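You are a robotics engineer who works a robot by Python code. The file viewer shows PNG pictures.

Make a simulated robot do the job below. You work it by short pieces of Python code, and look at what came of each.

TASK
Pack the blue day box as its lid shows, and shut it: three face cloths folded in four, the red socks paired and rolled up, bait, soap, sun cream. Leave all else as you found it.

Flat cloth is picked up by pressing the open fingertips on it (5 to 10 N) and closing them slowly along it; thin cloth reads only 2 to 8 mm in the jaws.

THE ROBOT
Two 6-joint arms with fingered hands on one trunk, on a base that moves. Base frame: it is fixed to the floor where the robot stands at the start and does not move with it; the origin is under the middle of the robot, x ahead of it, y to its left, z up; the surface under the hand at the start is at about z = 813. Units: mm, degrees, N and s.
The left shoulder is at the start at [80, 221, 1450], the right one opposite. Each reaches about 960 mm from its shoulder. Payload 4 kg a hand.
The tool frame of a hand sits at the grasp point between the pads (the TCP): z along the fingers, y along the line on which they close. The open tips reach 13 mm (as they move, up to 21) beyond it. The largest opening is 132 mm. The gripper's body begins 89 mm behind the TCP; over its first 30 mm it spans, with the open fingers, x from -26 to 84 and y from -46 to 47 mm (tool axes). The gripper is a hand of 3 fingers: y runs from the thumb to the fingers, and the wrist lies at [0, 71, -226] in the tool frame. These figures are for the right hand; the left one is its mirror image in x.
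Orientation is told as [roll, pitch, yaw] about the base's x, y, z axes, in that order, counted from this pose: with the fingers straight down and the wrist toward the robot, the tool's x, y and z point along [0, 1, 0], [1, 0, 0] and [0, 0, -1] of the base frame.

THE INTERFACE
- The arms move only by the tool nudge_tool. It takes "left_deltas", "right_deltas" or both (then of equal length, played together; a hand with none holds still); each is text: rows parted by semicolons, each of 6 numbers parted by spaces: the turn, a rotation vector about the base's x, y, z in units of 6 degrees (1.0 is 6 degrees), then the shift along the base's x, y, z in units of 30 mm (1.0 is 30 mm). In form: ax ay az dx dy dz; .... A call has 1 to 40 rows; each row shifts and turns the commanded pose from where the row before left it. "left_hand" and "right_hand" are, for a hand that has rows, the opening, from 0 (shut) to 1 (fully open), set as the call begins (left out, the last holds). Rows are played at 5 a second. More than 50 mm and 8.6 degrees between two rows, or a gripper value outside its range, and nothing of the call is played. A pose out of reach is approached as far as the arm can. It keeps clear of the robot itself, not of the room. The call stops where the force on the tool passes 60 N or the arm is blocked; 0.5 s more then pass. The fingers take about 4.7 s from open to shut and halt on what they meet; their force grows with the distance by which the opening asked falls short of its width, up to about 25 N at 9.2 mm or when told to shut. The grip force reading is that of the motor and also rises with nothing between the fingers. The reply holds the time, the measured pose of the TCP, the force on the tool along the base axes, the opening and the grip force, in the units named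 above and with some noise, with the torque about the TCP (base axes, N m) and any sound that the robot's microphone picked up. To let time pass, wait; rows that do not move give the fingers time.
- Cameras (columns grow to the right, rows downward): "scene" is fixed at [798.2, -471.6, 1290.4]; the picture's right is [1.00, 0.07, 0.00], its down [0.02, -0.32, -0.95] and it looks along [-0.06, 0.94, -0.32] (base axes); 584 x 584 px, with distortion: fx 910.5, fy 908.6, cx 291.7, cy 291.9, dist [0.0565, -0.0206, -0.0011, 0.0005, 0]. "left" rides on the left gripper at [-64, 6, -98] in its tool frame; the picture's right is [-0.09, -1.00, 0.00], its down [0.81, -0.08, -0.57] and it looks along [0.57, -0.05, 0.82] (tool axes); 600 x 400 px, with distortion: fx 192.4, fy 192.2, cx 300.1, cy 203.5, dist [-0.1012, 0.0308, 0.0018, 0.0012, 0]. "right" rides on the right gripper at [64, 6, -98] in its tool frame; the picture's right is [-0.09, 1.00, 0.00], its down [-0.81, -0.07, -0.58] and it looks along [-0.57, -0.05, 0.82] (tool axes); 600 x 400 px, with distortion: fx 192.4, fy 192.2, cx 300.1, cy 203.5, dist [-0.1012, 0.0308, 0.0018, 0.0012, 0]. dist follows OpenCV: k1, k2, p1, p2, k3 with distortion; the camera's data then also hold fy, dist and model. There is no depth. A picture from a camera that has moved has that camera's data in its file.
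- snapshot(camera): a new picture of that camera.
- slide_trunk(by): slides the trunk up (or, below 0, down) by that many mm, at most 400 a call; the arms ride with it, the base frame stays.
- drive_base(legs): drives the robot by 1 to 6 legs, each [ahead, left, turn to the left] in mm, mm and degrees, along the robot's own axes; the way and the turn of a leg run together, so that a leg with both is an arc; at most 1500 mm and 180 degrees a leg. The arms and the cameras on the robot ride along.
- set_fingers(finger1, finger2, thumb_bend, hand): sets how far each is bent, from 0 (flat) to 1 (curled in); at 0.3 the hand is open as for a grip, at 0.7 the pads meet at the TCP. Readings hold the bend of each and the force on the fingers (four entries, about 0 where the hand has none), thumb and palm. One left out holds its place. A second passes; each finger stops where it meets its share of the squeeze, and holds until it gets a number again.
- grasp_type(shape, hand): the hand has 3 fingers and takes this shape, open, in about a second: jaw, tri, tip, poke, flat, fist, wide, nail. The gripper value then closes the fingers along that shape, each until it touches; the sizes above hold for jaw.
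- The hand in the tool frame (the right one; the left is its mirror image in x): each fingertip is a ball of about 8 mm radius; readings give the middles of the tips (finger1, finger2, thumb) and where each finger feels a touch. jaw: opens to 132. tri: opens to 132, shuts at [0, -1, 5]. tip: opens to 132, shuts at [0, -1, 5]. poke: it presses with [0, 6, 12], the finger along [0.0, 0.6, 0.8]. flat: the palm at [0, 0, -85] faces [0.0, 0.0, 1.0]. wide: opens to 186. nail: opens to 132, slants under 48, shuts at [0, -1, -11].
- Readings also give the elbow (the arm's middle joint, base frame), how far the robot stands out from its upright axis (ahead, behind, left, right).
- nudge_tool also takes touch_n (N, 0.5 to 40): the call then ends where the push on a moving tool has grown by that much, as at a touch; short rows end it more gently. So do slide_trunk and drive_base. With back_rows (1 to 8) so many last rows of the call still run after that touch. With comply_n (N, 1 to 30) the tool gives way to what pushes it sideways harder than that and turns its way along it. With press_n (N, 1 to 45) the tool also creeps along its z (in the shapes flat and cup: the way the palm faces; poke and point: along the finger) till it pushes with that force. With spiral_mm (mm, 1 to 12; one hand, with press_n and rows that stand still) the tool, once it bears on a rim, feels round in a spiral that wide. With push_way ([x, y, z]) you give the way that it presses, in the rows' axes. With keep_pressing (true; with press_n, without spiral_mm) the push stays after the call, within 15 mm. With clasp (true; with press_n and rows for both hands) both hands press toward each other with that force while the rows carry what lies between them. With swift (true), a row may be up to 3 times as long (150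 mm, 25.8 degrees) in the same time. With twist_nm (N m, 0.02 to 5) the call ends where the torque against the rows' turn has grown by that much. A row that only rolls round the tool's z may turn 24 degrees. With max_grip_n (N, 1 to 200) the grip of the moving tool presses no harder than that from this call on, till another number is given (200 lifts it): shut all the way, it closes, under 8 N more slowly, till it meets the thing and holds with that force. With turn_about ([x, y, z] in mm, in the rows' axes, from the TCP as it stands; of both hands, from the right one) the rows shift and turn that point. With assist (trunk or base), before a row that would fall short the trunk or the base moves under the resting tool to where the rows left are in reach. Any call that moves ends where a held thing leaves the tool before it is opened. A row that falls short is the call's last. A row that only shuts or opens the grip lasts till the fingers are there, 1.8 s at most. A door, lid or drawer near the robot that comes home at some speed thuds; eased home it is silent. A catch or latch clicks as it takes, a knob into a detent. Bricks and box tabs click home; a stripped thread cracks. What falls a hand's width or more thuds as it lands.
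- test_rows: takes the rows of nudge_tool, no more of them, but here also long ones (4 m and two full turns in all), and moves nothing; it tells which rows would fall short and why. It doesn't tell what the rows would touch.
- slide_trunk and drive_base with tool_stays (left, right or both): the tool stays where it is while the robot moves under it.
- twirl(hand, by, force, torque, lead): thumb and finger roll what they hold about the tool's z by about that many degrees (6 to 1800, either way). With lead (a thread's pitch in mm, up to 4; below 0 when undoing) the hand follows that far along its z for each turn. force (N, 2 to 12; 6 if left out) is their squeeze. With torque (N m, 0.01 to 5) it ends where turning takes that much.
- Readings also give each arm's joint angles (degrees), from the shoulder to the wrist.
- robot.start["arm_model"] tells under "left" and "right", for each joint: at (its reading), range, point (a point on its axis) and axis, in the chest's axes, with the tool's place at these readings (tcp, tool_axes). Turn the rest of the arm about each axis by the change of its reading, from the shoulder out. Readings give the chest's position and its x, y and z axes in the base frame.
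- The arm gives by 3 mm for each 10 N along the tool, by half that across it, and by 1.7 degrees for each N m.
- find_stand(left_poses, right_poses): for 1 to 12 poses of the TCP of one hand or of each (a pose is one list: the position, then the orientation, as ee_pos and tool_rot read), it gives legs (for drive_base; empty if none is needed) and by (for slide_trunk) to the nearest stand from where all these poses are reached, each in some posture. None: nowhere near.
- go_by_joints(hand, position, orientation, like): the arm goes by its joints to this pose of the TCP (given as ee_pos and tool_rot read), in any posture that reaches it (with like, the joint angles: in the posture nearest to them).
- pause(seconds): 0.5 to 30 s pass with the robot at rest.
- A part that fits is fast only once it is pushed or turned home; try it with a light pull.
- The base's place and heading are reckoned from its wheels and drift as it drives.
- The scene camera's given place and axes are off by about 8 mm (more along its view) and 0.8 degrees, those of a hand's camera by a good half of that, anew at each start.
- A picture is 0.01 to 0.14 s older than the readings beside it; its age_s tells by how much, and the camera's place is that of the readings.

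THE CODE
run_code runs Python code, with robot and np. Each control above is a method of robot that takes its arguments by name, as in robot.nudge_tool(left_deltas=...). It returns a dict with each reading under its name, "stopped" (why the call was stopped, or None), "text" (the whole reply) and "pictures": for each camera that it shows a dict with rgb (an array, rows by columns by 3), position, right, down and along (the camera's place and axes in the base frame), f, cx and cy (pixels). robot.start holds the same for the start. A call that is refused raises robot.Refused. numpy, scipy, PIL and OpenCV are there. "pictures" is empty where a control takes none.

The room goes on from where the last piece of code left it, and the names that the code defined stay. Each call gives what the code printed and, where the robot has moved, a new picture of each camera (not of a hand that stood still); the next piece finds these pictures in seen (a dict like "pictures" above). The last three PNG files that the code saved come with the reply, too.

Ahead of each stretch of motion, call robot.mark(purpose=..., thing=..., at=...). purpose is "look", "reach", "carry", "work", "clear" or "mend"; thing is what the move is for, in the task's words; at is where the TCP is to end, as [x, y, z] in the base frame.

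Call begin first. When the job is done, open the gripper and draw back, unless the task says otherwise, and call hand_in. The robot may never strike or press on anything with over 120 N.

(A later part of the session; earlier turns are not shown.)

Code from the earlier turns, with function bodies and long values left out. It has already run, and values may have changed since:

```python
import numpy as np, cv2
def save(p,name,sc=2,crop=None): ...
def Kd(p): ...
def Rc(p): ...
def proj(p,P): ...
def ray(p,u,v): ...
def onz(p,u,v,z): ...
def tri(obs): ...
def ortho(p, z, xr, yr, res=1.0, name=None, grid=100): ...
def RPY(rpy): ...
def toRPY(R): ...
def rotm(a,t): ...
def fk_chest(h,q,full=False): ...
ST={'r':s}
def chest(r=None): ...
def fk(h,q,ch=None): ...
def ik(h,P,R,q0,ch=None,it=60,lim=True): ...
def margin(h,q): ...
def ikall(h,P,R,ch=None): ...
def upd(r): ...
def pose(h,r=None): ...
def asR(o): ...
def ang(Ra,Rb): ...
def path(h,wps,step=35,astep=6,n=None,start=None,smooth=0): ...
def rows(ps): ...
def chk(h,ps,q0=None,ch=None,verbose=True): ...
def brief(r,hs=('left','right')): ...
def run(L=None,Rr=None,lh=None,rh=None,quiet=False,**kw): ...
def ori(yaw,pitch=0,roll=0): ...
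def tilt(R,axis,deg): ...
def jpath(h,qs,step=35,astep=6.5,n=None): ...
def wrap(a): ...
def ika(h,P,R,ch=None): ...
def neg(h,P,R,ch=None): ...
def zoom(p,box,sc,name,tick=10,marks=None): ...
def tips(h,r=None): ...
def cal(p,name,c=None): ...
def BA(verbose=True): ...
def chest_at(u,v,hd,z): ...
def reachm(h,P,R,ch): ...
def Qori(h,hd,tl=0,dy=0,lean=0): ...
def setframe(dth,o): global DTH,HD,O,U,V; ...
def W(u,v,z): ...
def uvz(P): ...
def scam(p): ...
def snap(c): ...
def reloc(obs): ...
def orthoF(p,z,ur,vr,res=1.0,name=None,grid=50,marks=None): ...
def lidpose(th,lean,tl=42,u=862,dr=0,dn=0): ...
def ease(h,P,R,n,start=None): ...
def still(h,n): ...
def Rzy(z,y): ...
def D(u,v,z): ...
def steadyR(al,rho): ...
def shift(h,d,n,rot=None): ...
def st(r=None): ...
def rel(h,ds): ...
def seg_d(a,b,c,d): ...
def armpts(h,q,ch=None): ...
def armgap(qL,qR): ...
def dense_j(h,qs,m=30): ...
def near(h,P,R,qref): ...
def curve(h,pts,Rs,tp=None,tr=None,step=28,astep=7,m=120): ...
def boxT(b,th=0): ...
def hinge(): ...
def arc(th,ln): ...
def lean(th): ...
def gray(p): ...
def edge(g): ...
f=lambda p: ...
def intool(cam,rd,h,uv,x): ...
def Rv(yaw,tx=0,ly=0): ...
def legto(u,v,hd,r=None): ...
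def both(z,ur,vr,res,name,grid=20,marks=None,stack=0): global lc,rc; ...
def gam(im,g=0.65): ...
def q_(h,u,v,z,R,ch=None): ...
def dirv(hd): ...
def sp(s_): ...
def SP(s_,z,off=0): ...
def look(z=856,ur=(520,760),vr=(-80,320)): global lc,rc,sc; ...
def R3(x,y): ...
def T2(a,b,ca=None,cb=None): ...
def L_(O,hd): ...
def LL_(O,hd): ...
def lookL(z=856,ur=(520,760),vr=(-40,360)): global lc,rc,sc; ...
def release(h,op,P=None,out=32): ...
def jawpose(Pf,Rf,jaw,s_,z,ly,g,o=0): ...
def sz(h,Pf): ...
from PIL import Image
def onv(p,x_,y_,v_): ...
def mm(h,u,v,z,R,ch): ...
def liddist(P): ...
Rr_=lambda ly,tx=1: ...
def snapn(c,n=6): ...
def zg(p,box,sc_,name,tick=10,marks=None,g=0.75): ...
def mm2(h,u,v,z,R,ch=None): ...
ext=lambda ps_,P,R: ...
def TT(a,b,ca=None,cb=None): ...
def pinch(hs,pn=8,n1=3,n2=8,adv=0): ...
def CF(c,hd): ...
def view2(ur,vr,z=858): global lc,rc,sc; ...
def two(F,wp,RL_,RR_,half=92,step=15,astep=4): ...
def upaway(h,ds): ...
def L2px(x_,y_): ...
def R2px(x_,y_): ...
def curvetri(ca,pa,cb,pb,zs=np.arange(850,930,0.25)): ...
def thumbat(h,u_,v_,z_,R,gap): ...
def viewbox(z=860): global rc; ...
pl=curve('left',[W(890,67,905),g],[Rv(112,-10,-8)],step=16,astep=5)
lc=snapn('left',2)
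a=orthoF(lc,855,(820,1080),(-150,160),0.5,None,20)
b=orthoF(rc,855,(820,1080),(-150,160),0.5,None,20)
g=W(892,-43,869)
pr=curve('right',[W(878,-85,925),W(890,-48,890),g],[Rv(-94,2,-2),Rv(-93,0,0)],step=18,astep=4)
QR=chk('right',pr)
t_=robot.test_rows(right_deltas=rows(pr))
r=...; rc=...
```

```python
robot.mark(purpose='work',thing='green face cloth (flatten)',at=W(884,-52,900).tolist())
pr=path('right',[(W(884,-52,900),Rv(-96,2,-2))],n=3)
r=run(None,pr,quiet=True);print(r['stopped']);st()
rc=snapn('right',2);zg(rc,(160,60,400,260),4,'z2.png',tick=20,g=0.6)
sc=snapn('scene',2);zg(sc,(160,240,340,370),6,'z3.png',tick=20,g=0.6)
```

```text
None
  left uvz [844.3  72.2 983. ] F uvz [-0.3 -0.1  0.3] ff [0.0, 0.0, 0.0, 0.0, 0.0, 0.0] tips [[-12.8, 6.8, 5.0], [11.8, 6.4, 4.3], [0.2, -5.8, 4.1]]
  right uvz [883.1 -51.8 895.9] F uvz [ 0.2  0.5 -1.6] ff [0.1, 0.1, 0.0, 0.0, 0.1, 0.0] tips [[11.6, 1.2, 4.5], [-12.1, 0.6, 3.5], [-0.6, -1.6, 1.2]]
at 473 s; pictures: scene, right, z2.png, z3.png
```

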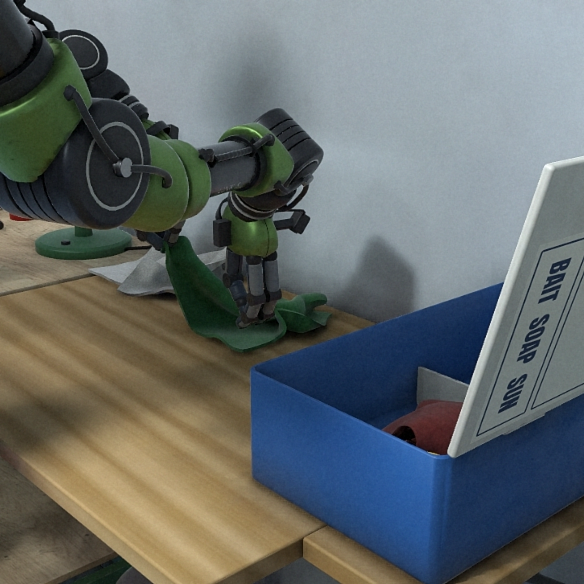

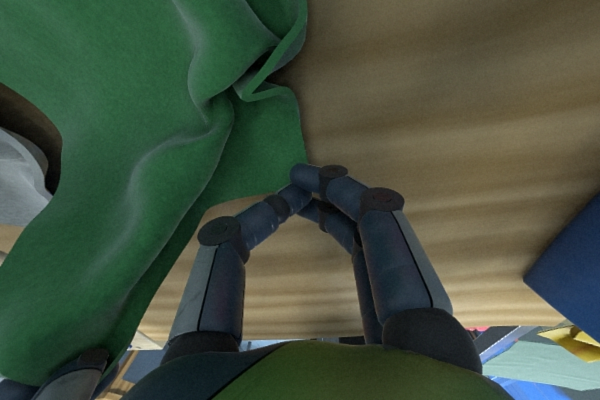

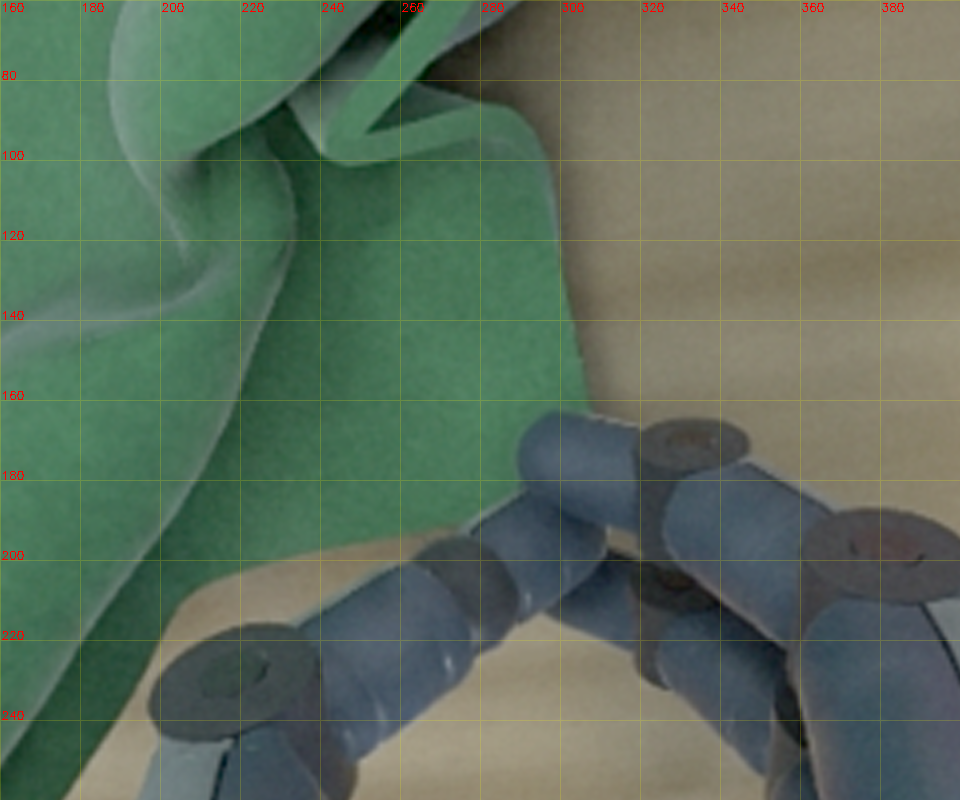

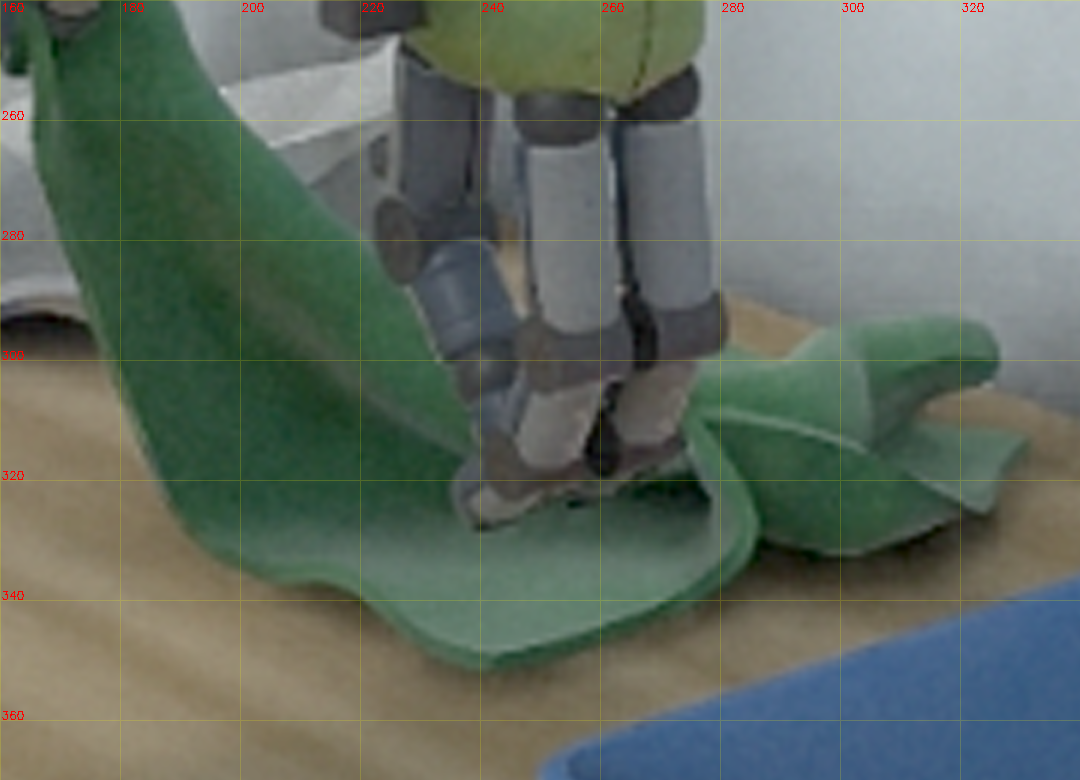

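```python
for px in[(307,162),(303,145),(298,110),(275,191),(240,197),(215,205)]:print(px,uvz(onz(rc,*px,855)))
print(uvz(onz(sc,240,350,853)))
lc=snapn('left',2);zg(lc,(280,60,520,260),4,'z1.png',tick=20,g=0.6)
```

```text
(307, 162) [888.1 -57.8 855. ]
(303, 145) [902.3 -57.3 855. ]
(298, 110) [927.6 -58.6 855. ]
(275, 191) [866.7 -25.3 855. ]
(240, 197) [866.4   8.3 855. ]
(215, 205) [862.3  36.1 855. ]
[869.6 -54.  853. ]
at 473 s; pictures: z1.png
```

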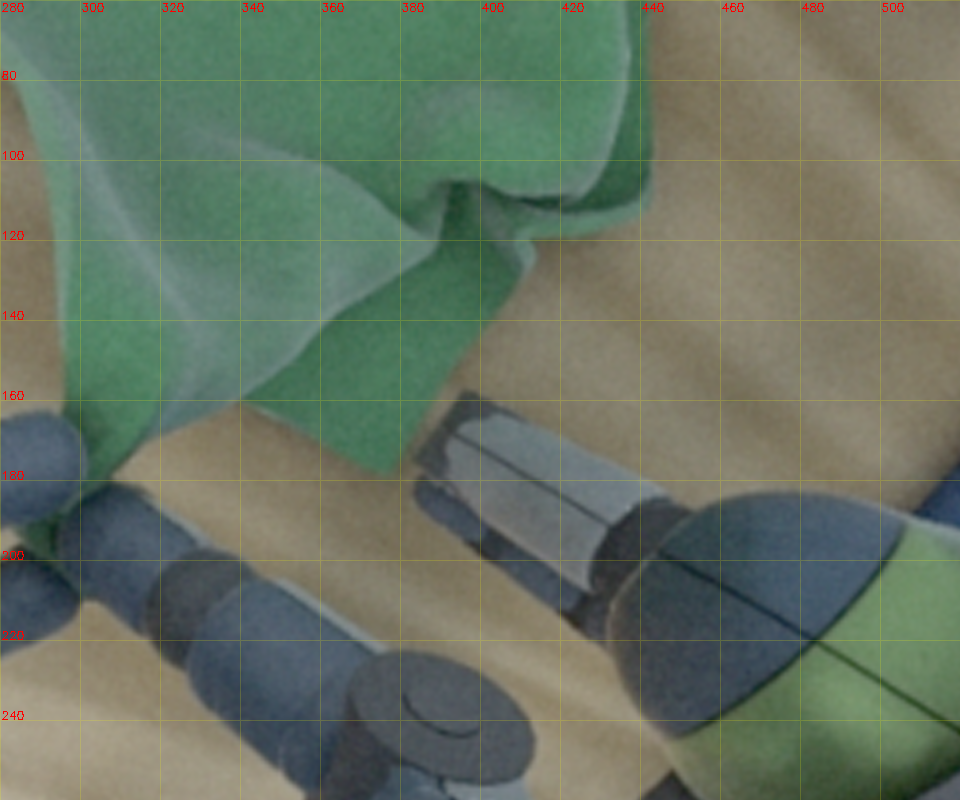

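```python
g=W(889,-26,869)
pr=curve('right',[W(887,-38,897),W(889,-27,885),g],[Rv(-90,0,0)],step=8,astep=4)
pl=path('left',[(W(840,74,983),Rv(108,-10,-18))],n=len(pr)-1)
QR=chk('right',pr);QL=chk('left',pl);print([round(armgap(a,b)) for a,b in zip(QL,QR)])
t_=robot.test_rows(left_deltas=rows(pl),right_deltas=rows(pr));print(t_['text'][:100])
if 'every row is in reach' in t_['text']:
    robot.mark(purpose='mend',thing='green face cloth (pinch the corner again)',at=g.tolist())
    r=run(pl,pr,rh=0.24,quiet=True);print(r['stopped'],r['right_finger_gap'])
    rc=snapn('right',1);zg(rc,(160,80,400,260),4,'z1.png',tick=20,g=0.6)
```

```text
right n 6 err 0.0 margin 34.8 maxdj 4.4 end q [-18.5  40.2   0.   36.8  40.8 -66.1  98.4]
left n 6 err 0.0 margin 29.1 maxdj 2.3 end q [  5.6  13.1   0.   93.1  55.6 -85.9 100. ]
[132, 126, 119, 114, 112, 111, 111]
every row is in reach
left fingertips at the last pose, as now bent (base frame): [[519.0, 676.0, 97
None 33.0
at 475 s; pictures: scene, right, left, z1.png
```

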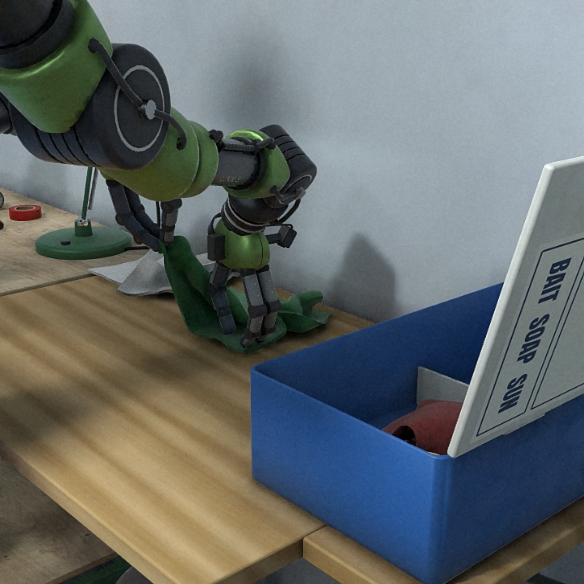

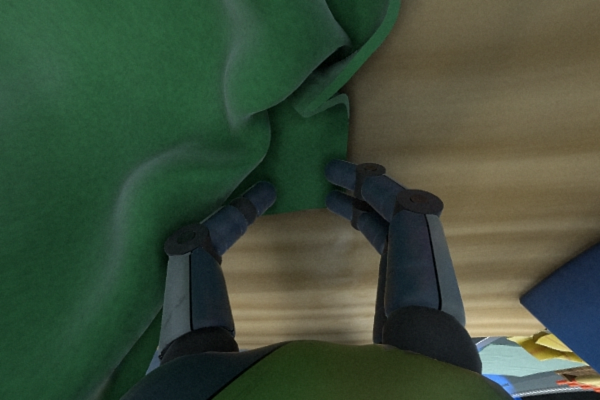

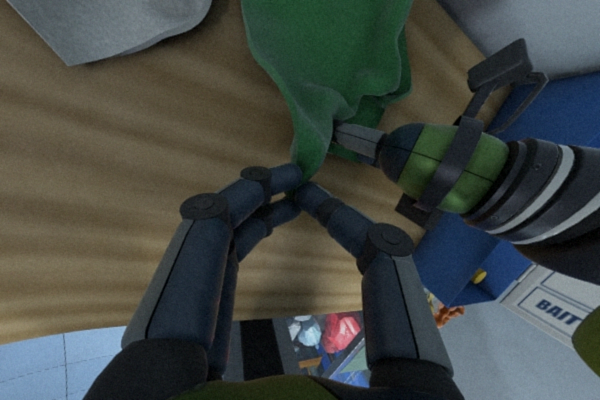

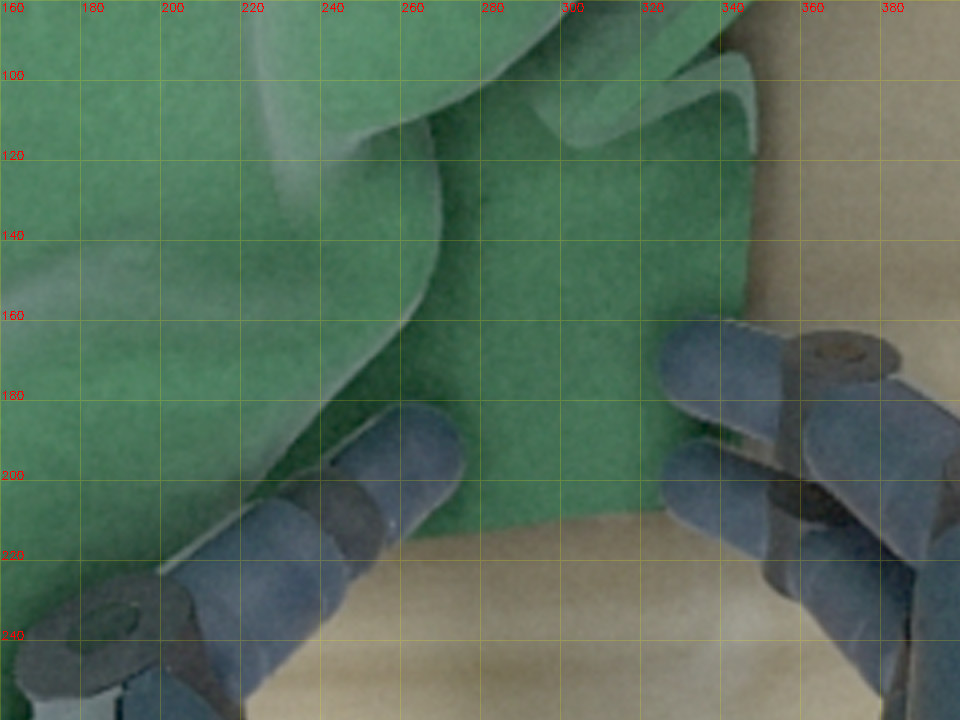

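```python
r=pinch('right',pn=8,n1=3,n2=8)
rc=snapn('right',2);zg(rc,(160,80,400,260),4,'z2.png',tick=20,g=0.6)
```

```text
pressed [('right', [890.2, -25.3, 866.7])] None
t 479.4 stopped: None
right pos [624.8, 631.8, 866.4] rot [0.2, 0.1, -42.8] F [0.5, -0.5, 8.0] gap 1.2 grip 24.8 q [-18.5, 39.5, 0.0, 37.9, 40.7, -66.1, 98.4]
  left uvz [839.6  73.3 983.7] F uvz [ 0.4 -0.1  0.7] ff [0.0, 0.0, 0.0, 0.1, 0.1, 0.0] tips [[-12.0, 7.4, 5.3], [11.8, 6.4, 4.3], [0.2, -5.8, 4.1]]
  right uvz [890.8 -25.4 866.4] F uvz [0.2 0.3 7.2] ff [0.0, 0.0, 0.1, 0.1, 0.0, 0.0] tips [[11.6, 6.7, 5.5], [-11.5, 9.2, 4.5], [0.2, -8.7, 4.0]]
at 479 s; pictures: scene, right, z2.png
```

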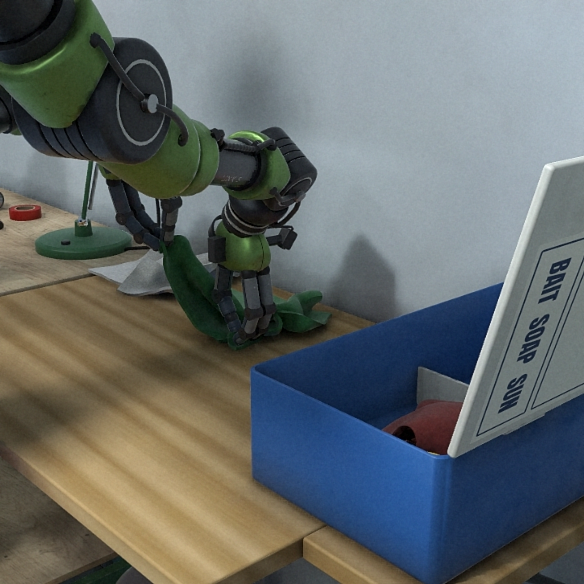

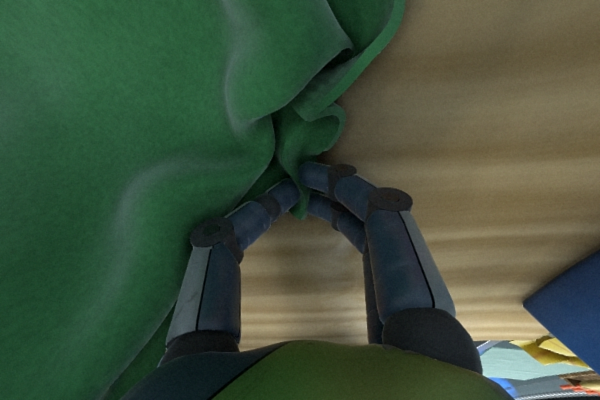

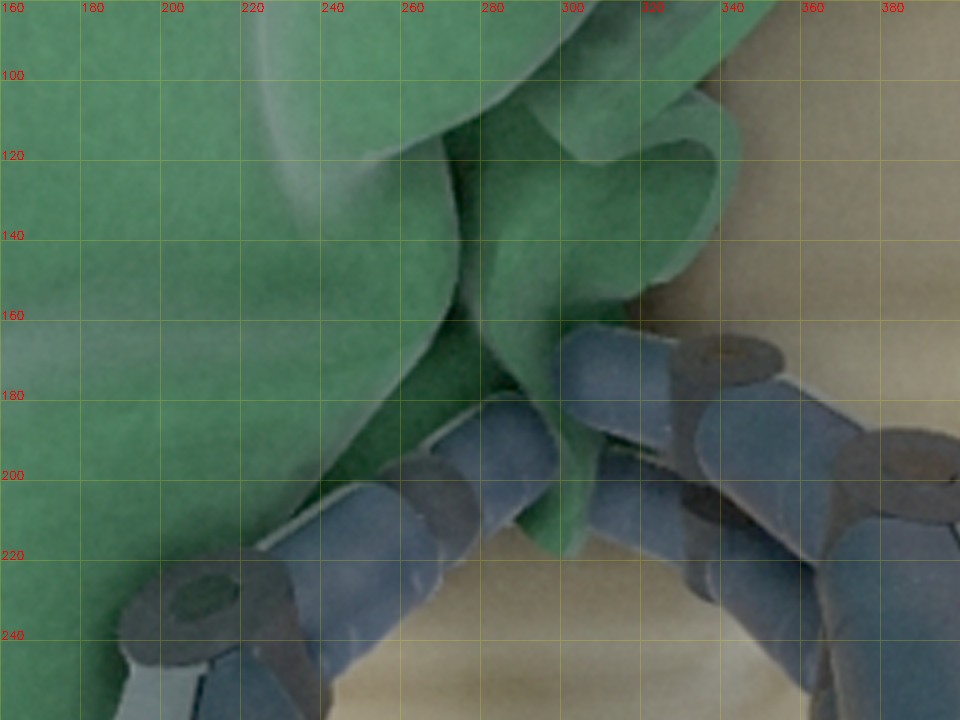

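```python
gR=W(805,-172,990);gL=W(805,0,990)
robot.mark(purpose='work',thing='green face cloth (flatten)',at=gR.tolist())
pr=curve('right',[W(882,-40,900),W(850,-100,960),gR],[Rv(-105,10,-10)],step=20,astep=4)
n_=len(pr)-1
pl=[(pose('left')[0]+(gL-pose('left')[0])*t**2,R__) for t,(P__,R__) in zip(np.linspace(0,1,n_+1),path('left',[(gL,Rv(100,-13,-10))],n=n_))]
QR=chk('right',pr);QL=chk('left',pl);print([round(armgap(a,b)) for a,b in zip(QL,QR)],[round(np.linalg.norm(a[0]-b[0])) for a,b in zip(pl,pr)])
r=run(pl,pr,quiet=True);print(r['stopped']);st()
def view3():
    global lc,rc,sc
    lc=snapn('left',2);rc=snapn('right',2);sc=snap('scene')
    zg(lc,(200,0,600,280),3,'z1.png',tick=20,g=0.6)
    zg(rc,(0,0,400,280),3,'z2.png',tick=20,g=0.6)
    zg(sc,(60,240,320,440),4,'z3.png',tick=20,g=0.6)
view3()
```

```text
right n 11 err 0.0 margin 32.0 maxdj 12.9 end q [ -3.8   6.3   0.  105.9  42.3 -83.  113.5]
left n 11 err 0.0 margin 27.8 maxdj 2.0 end q [ -6.5   9.3   0.  101.7  45.6 -86.1 104.4]
[111, 116, 121, 127, 134, 141, 148, 154, 159, 164, 168, 172] [162, 152, 145, 143, 143, 146, 150, 155, 159, 164, 168, 172]
None
  left uvz [805.8  -0.8 990. ] F uvz [-0.3  0.6  0.4] ff [0.1, 0.0, 0.0, 0.1, 0.0, 0.0] tips [[-12.0, 6.6, 6.9], [11.8, 6.4, 4.3], [0.2, -5.8, 4.1]]
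  right uvz [ 802.5 -173.3  986.9] F uvz [-0.9  1.  -1.8] ff [0.0, 0.0, 0.0, 0.0, 0.0, 0.0] tips [[11.6, 6.7, 5.5], [-11.7, 7.6, 3.8], [0.2, -8.7, 4.0]]
at 482 s; pictures: scene, right, left, z1.png, z2.png, z3.png
```

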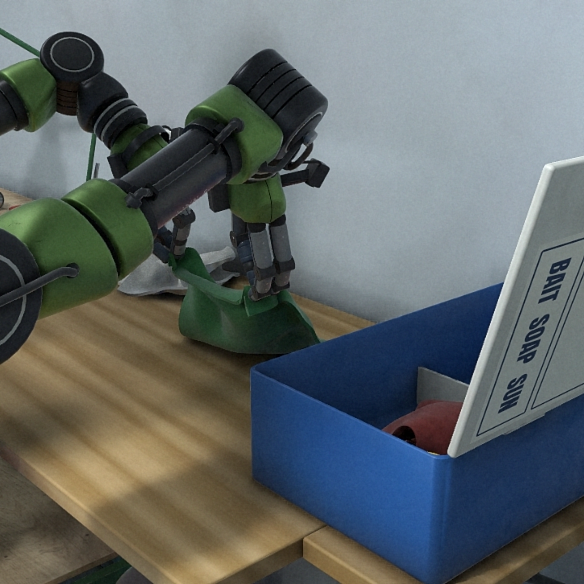

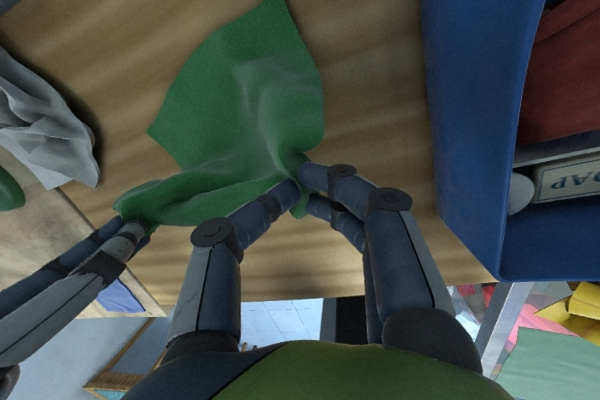

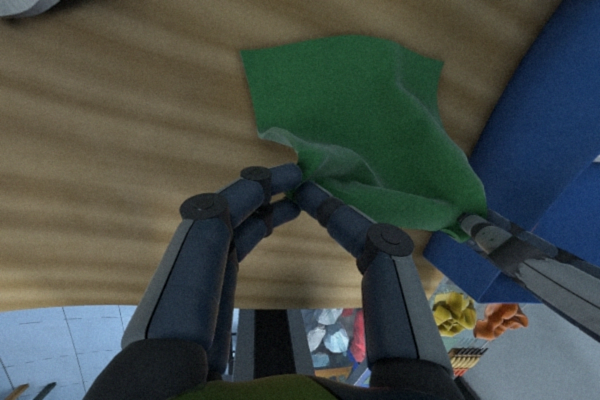

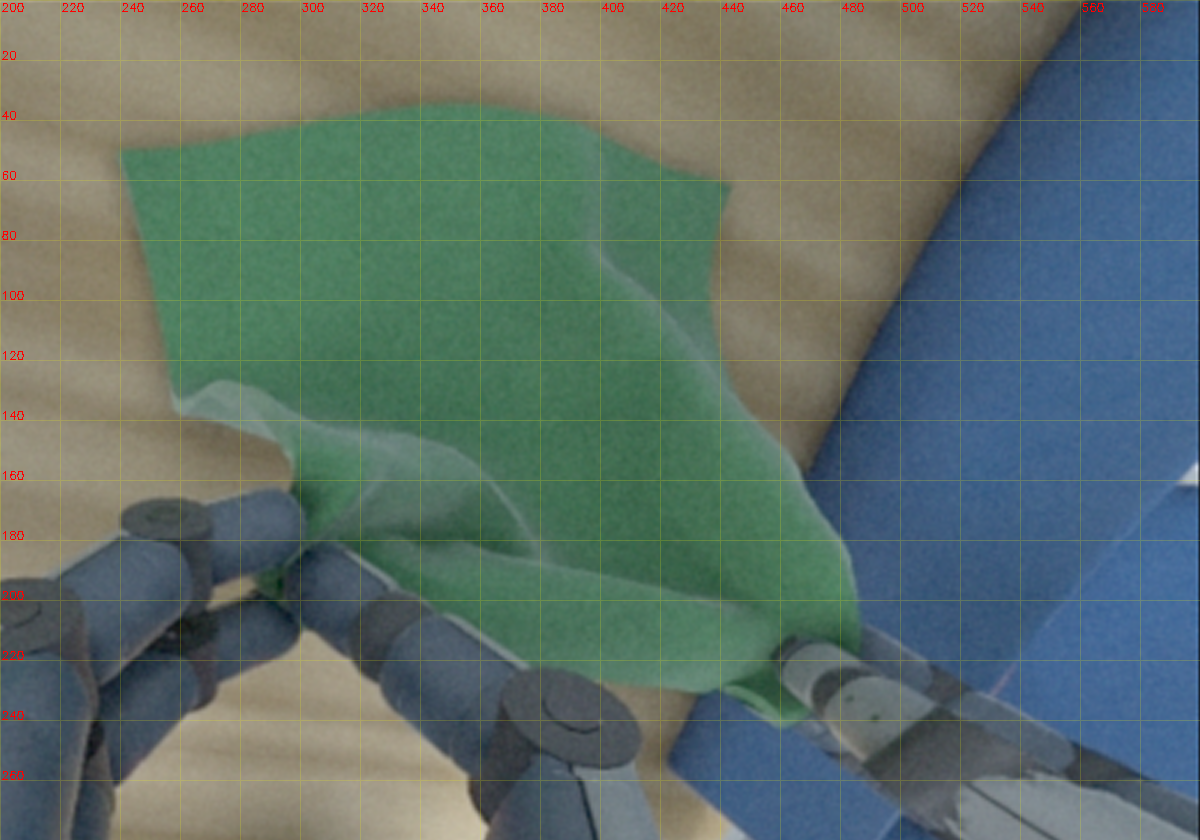

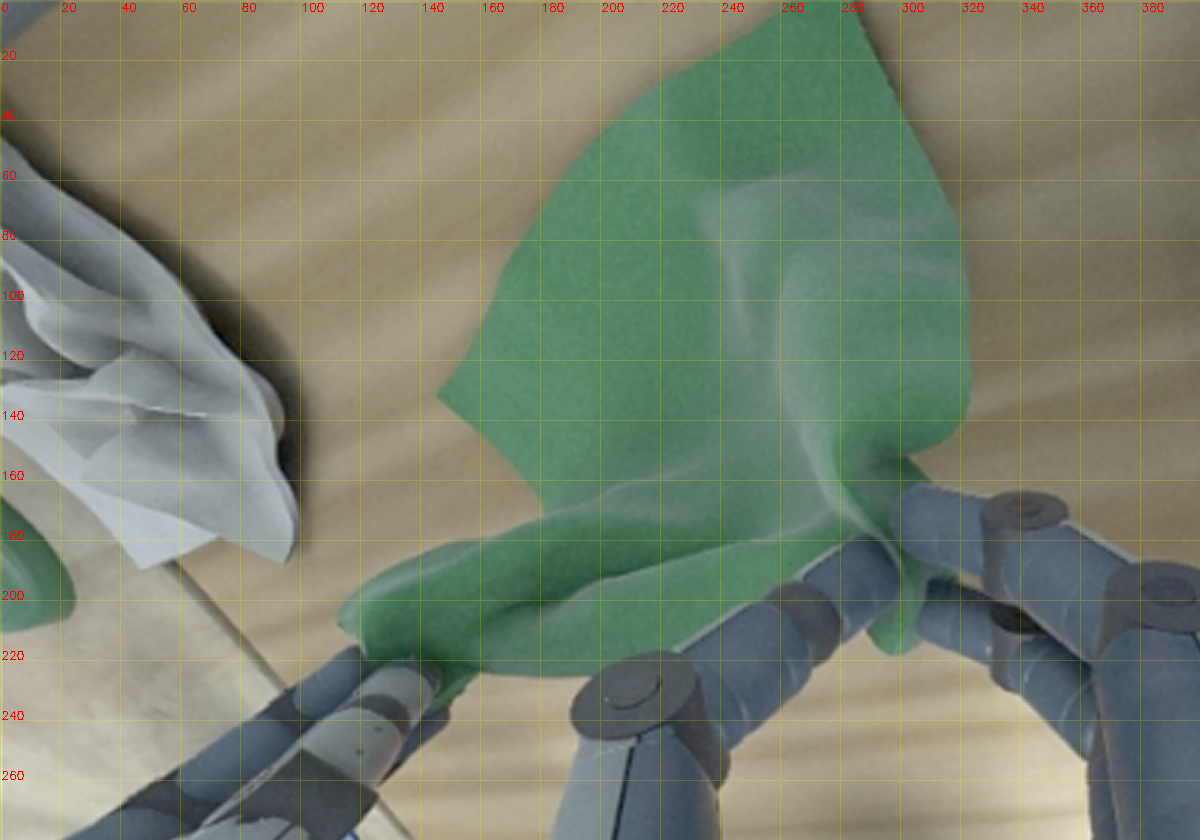

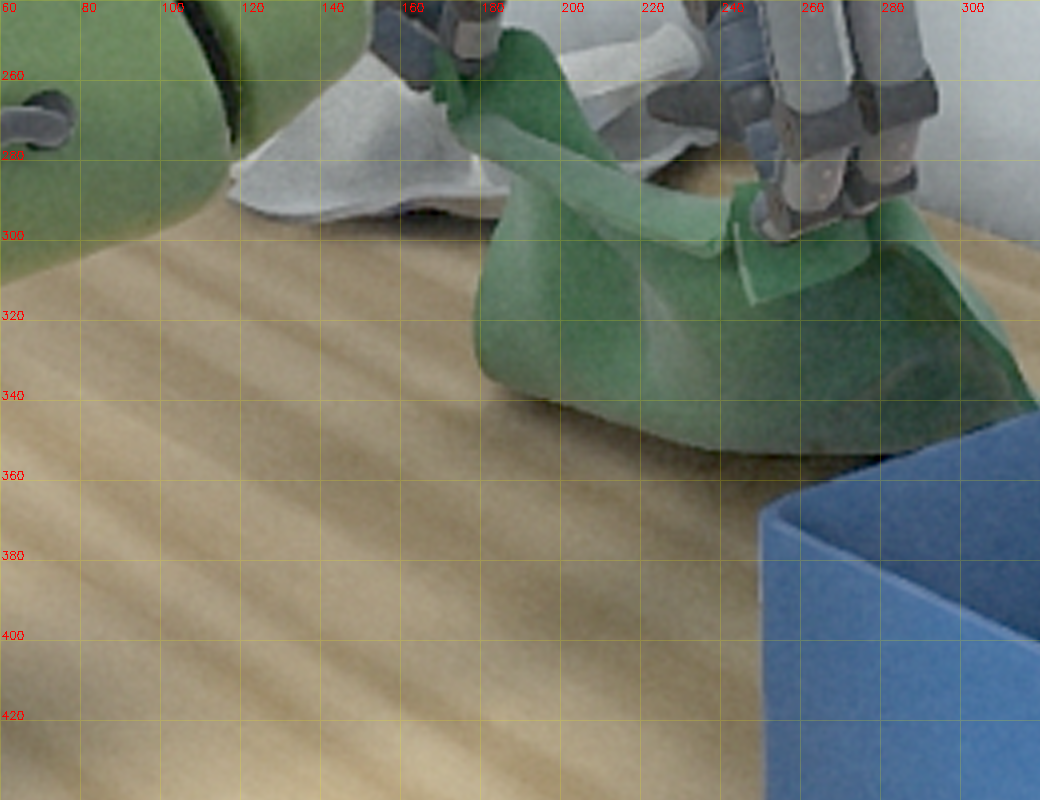

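```python
gR=W(660,-178,962);gL=W(660,8,962)
pr=curve('right',[W(735,-176,972),gR],[Rv(-102,12,-8)],step=20,astep=4)
pl=curve('left',[W(735,4,972),gL],[Rv(100,-14,-8)],step=20,astep=4)
n_=max(len(pl),len(pr))-1;pl=path('left',pl[1:],n=n_);pr=path('right',pr[1:],n=n_)
QR=chk('right',pr);QL=chk('left',pl)
robot.mark(purpose='work',thing='green face cloth (flatten)',at=gR.tolist())
r=run(pl,pr,quiet=True);print(r['stopped']);st()
view2((620,900),(-260,100),z=855)
```

```text
right n 8 err 0.0 margin 22.2 maxdj 2.9 end q [ -7.8 -16.7   0.  124.8  39.9 -78.8 110.3]
left n 8 err 0.0 margin 24.8 maxdj 3.0 end q [ -8.  -14.    0.  122.2  43.1 -82.9 103. ]
None
  left uvz [660.4   7.4 962.2] F uvz [-0.2 -2.4  0.6] ff [0.1, 0.0, 0.1, 0.1, 0.0, 0.1] tips [[-12.0, 6.6, 6.9], [11.6, 5.2, 4.9], [0.2, -5.8, 4.1]]
  right uvz [ 659.9 -177.8  961.9] F uvz [ 0.2  3.5 -0.9] ff [0.0, 0.1, 0.0, 0.1, 0.1, 0.0] tips [[11.6, 6.7, 5.5], [-11.7, 7.6, 3.8], [0.2, -8.7, 4.0]]
at 485 s; pictures: scene, right, left, z1.png, o.png, z3.png
```

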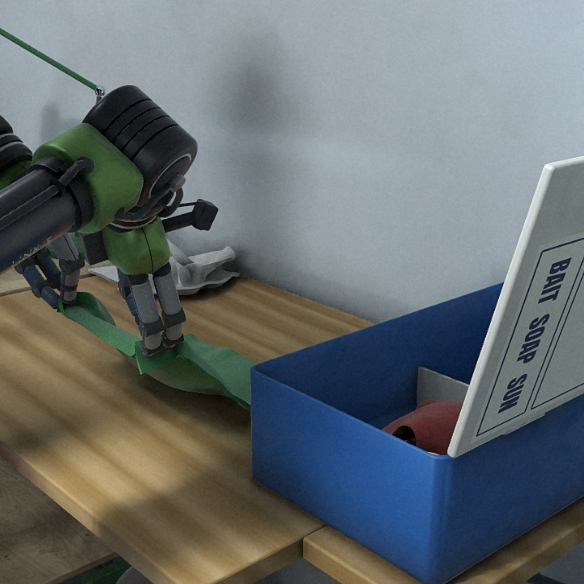

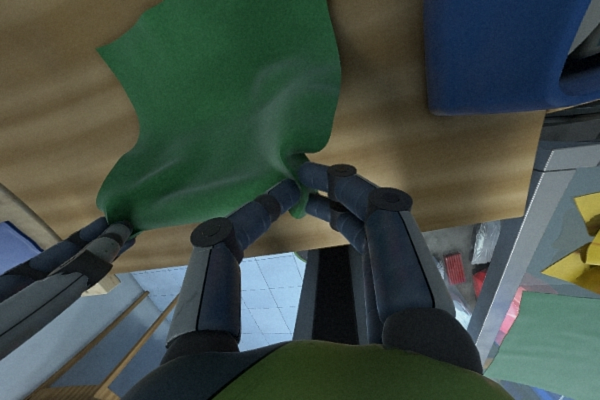

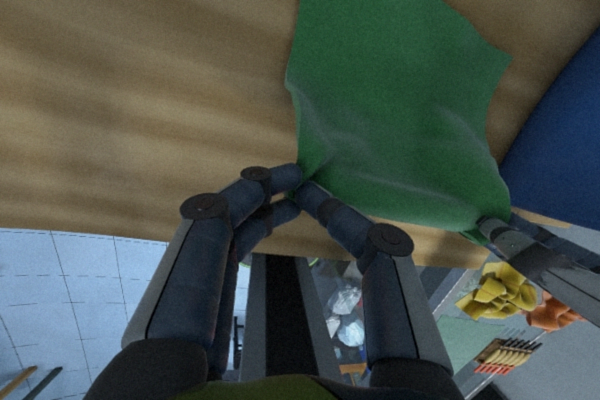

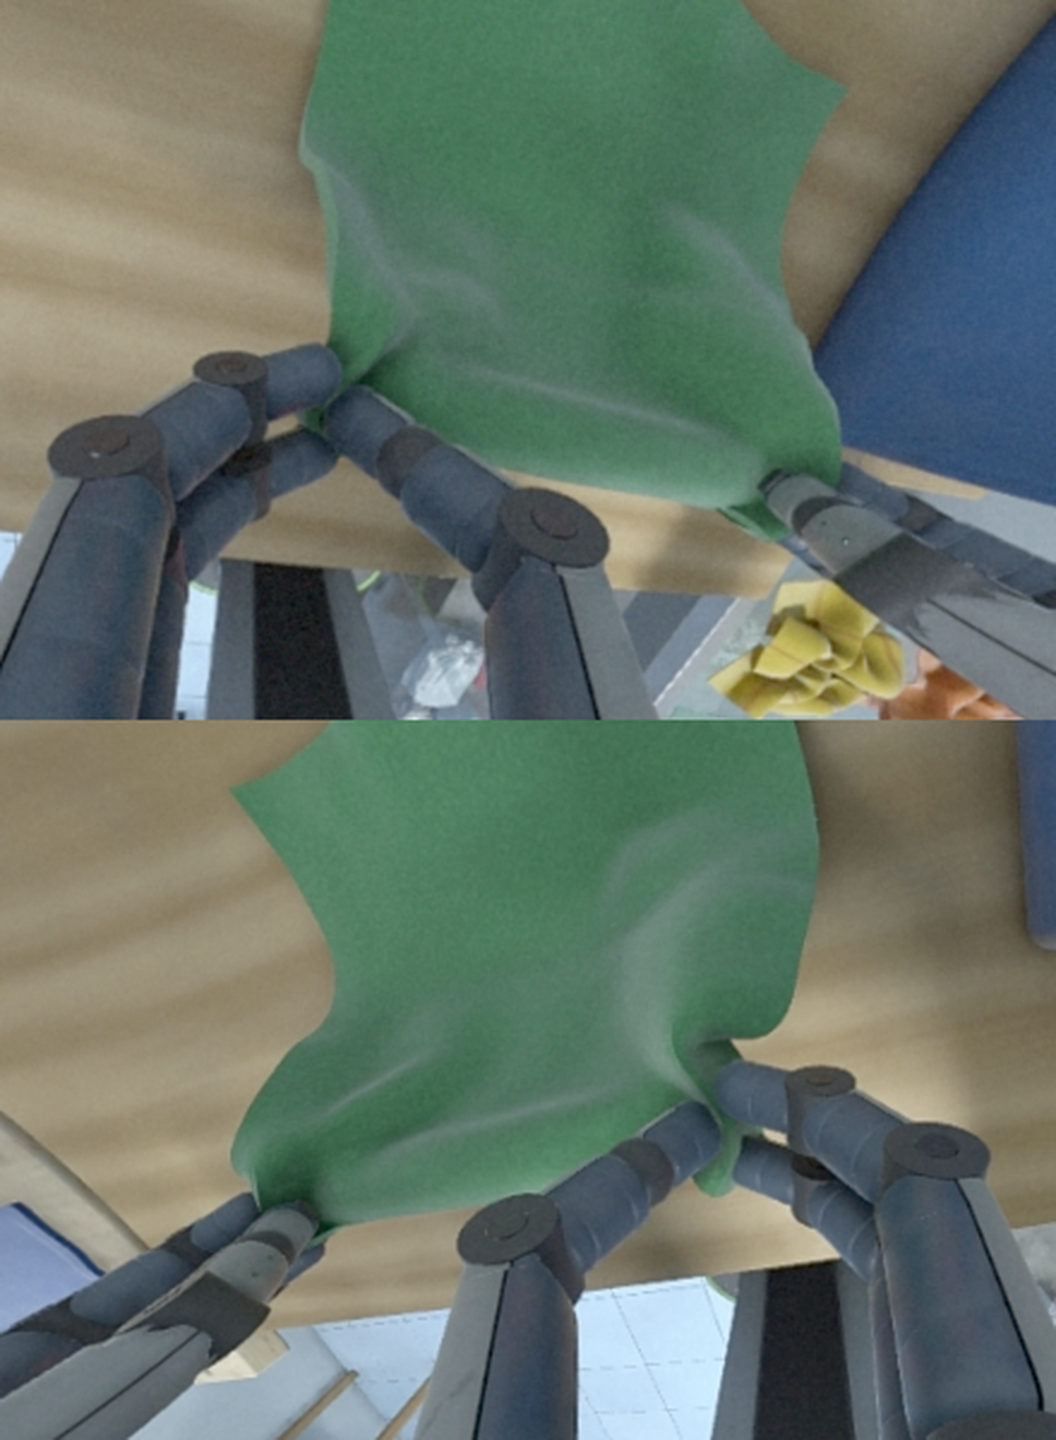

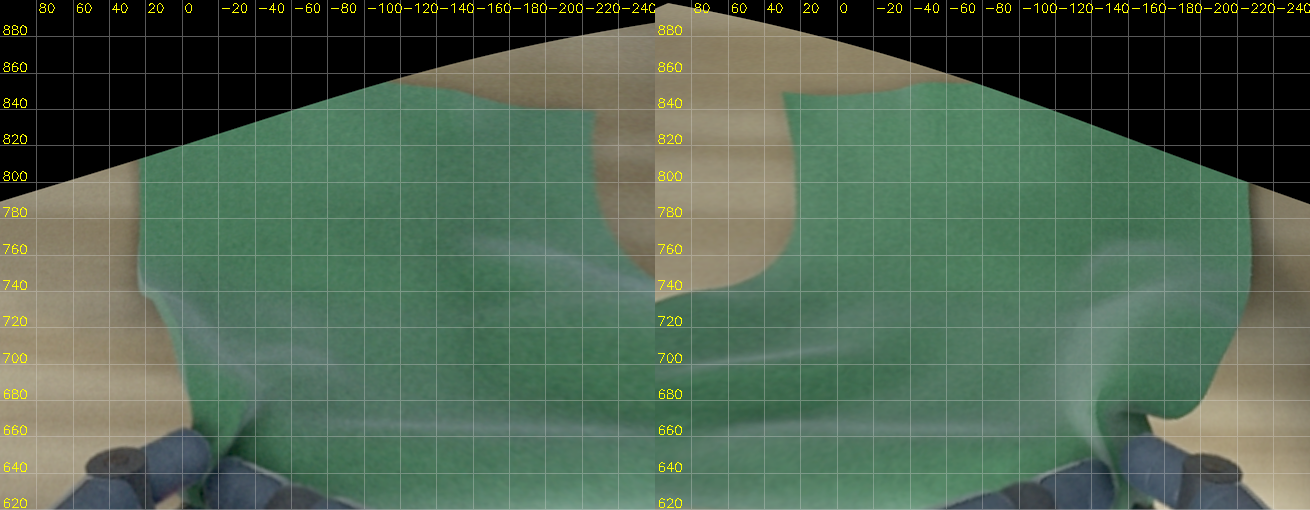

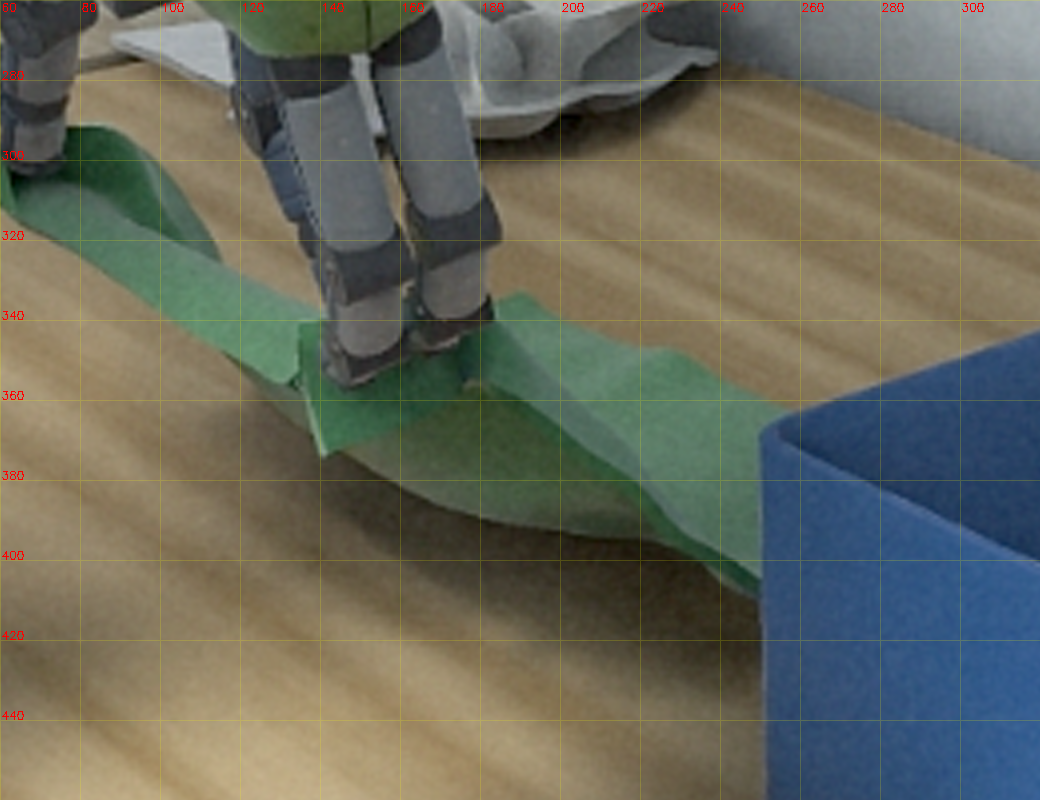

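```python
Fg=CF((846,-92),-2.2)
pl,pr=two(Fg,[(-160,956),(-146,938)],[Rv(97,-7,-6)],[Rv(-100,7,-6)],half=88,step=12)
robot.mark(purpose='work',thing='green face cloth (first fold)',at=Fg(-78,-88,896).tolist())
r=run(pl,pr,quiet=True);print(r['stopped']);st()
view2((620,900),(-260,100),z=855)
```

```text
right n 5 err 0.0 margin 22.4 maxdj 2.4 end q [ -6.7  -7.8   0.  113.9  40.6 -83.1 110.6]
left n 5 err 0.0 margin 25.2 maxdj 3.0 end q [ -8.2  -2.8   0.  108.8  43.4 -88.3 104.7]
None
  left uvz [703.1   2.6 937.7] F uvz [-0.5 -0.1 -0.1] ff [0.0, 0.0, 0.0, 0.1, 0.0, 0.1] tips [[-12.0, 6.6, 6.9], [11.6, 5.2, 4.9], [0.2, -5.8, 4.1]]
  right uvz [ 697.2 -174.3  937.9] F uvz [-0.1  0.1 -1.2] ff [0.0, 0.1, 0.0, 0.0, 0.1, 0.1] tips [[11.6, 6.7, 5.5], [-11.7, 7.6, 3.8], [0.2, -8.7, 4.0]]
at 487 s; pictures: scene, right, left, z1.png, o.png, z3.png
```

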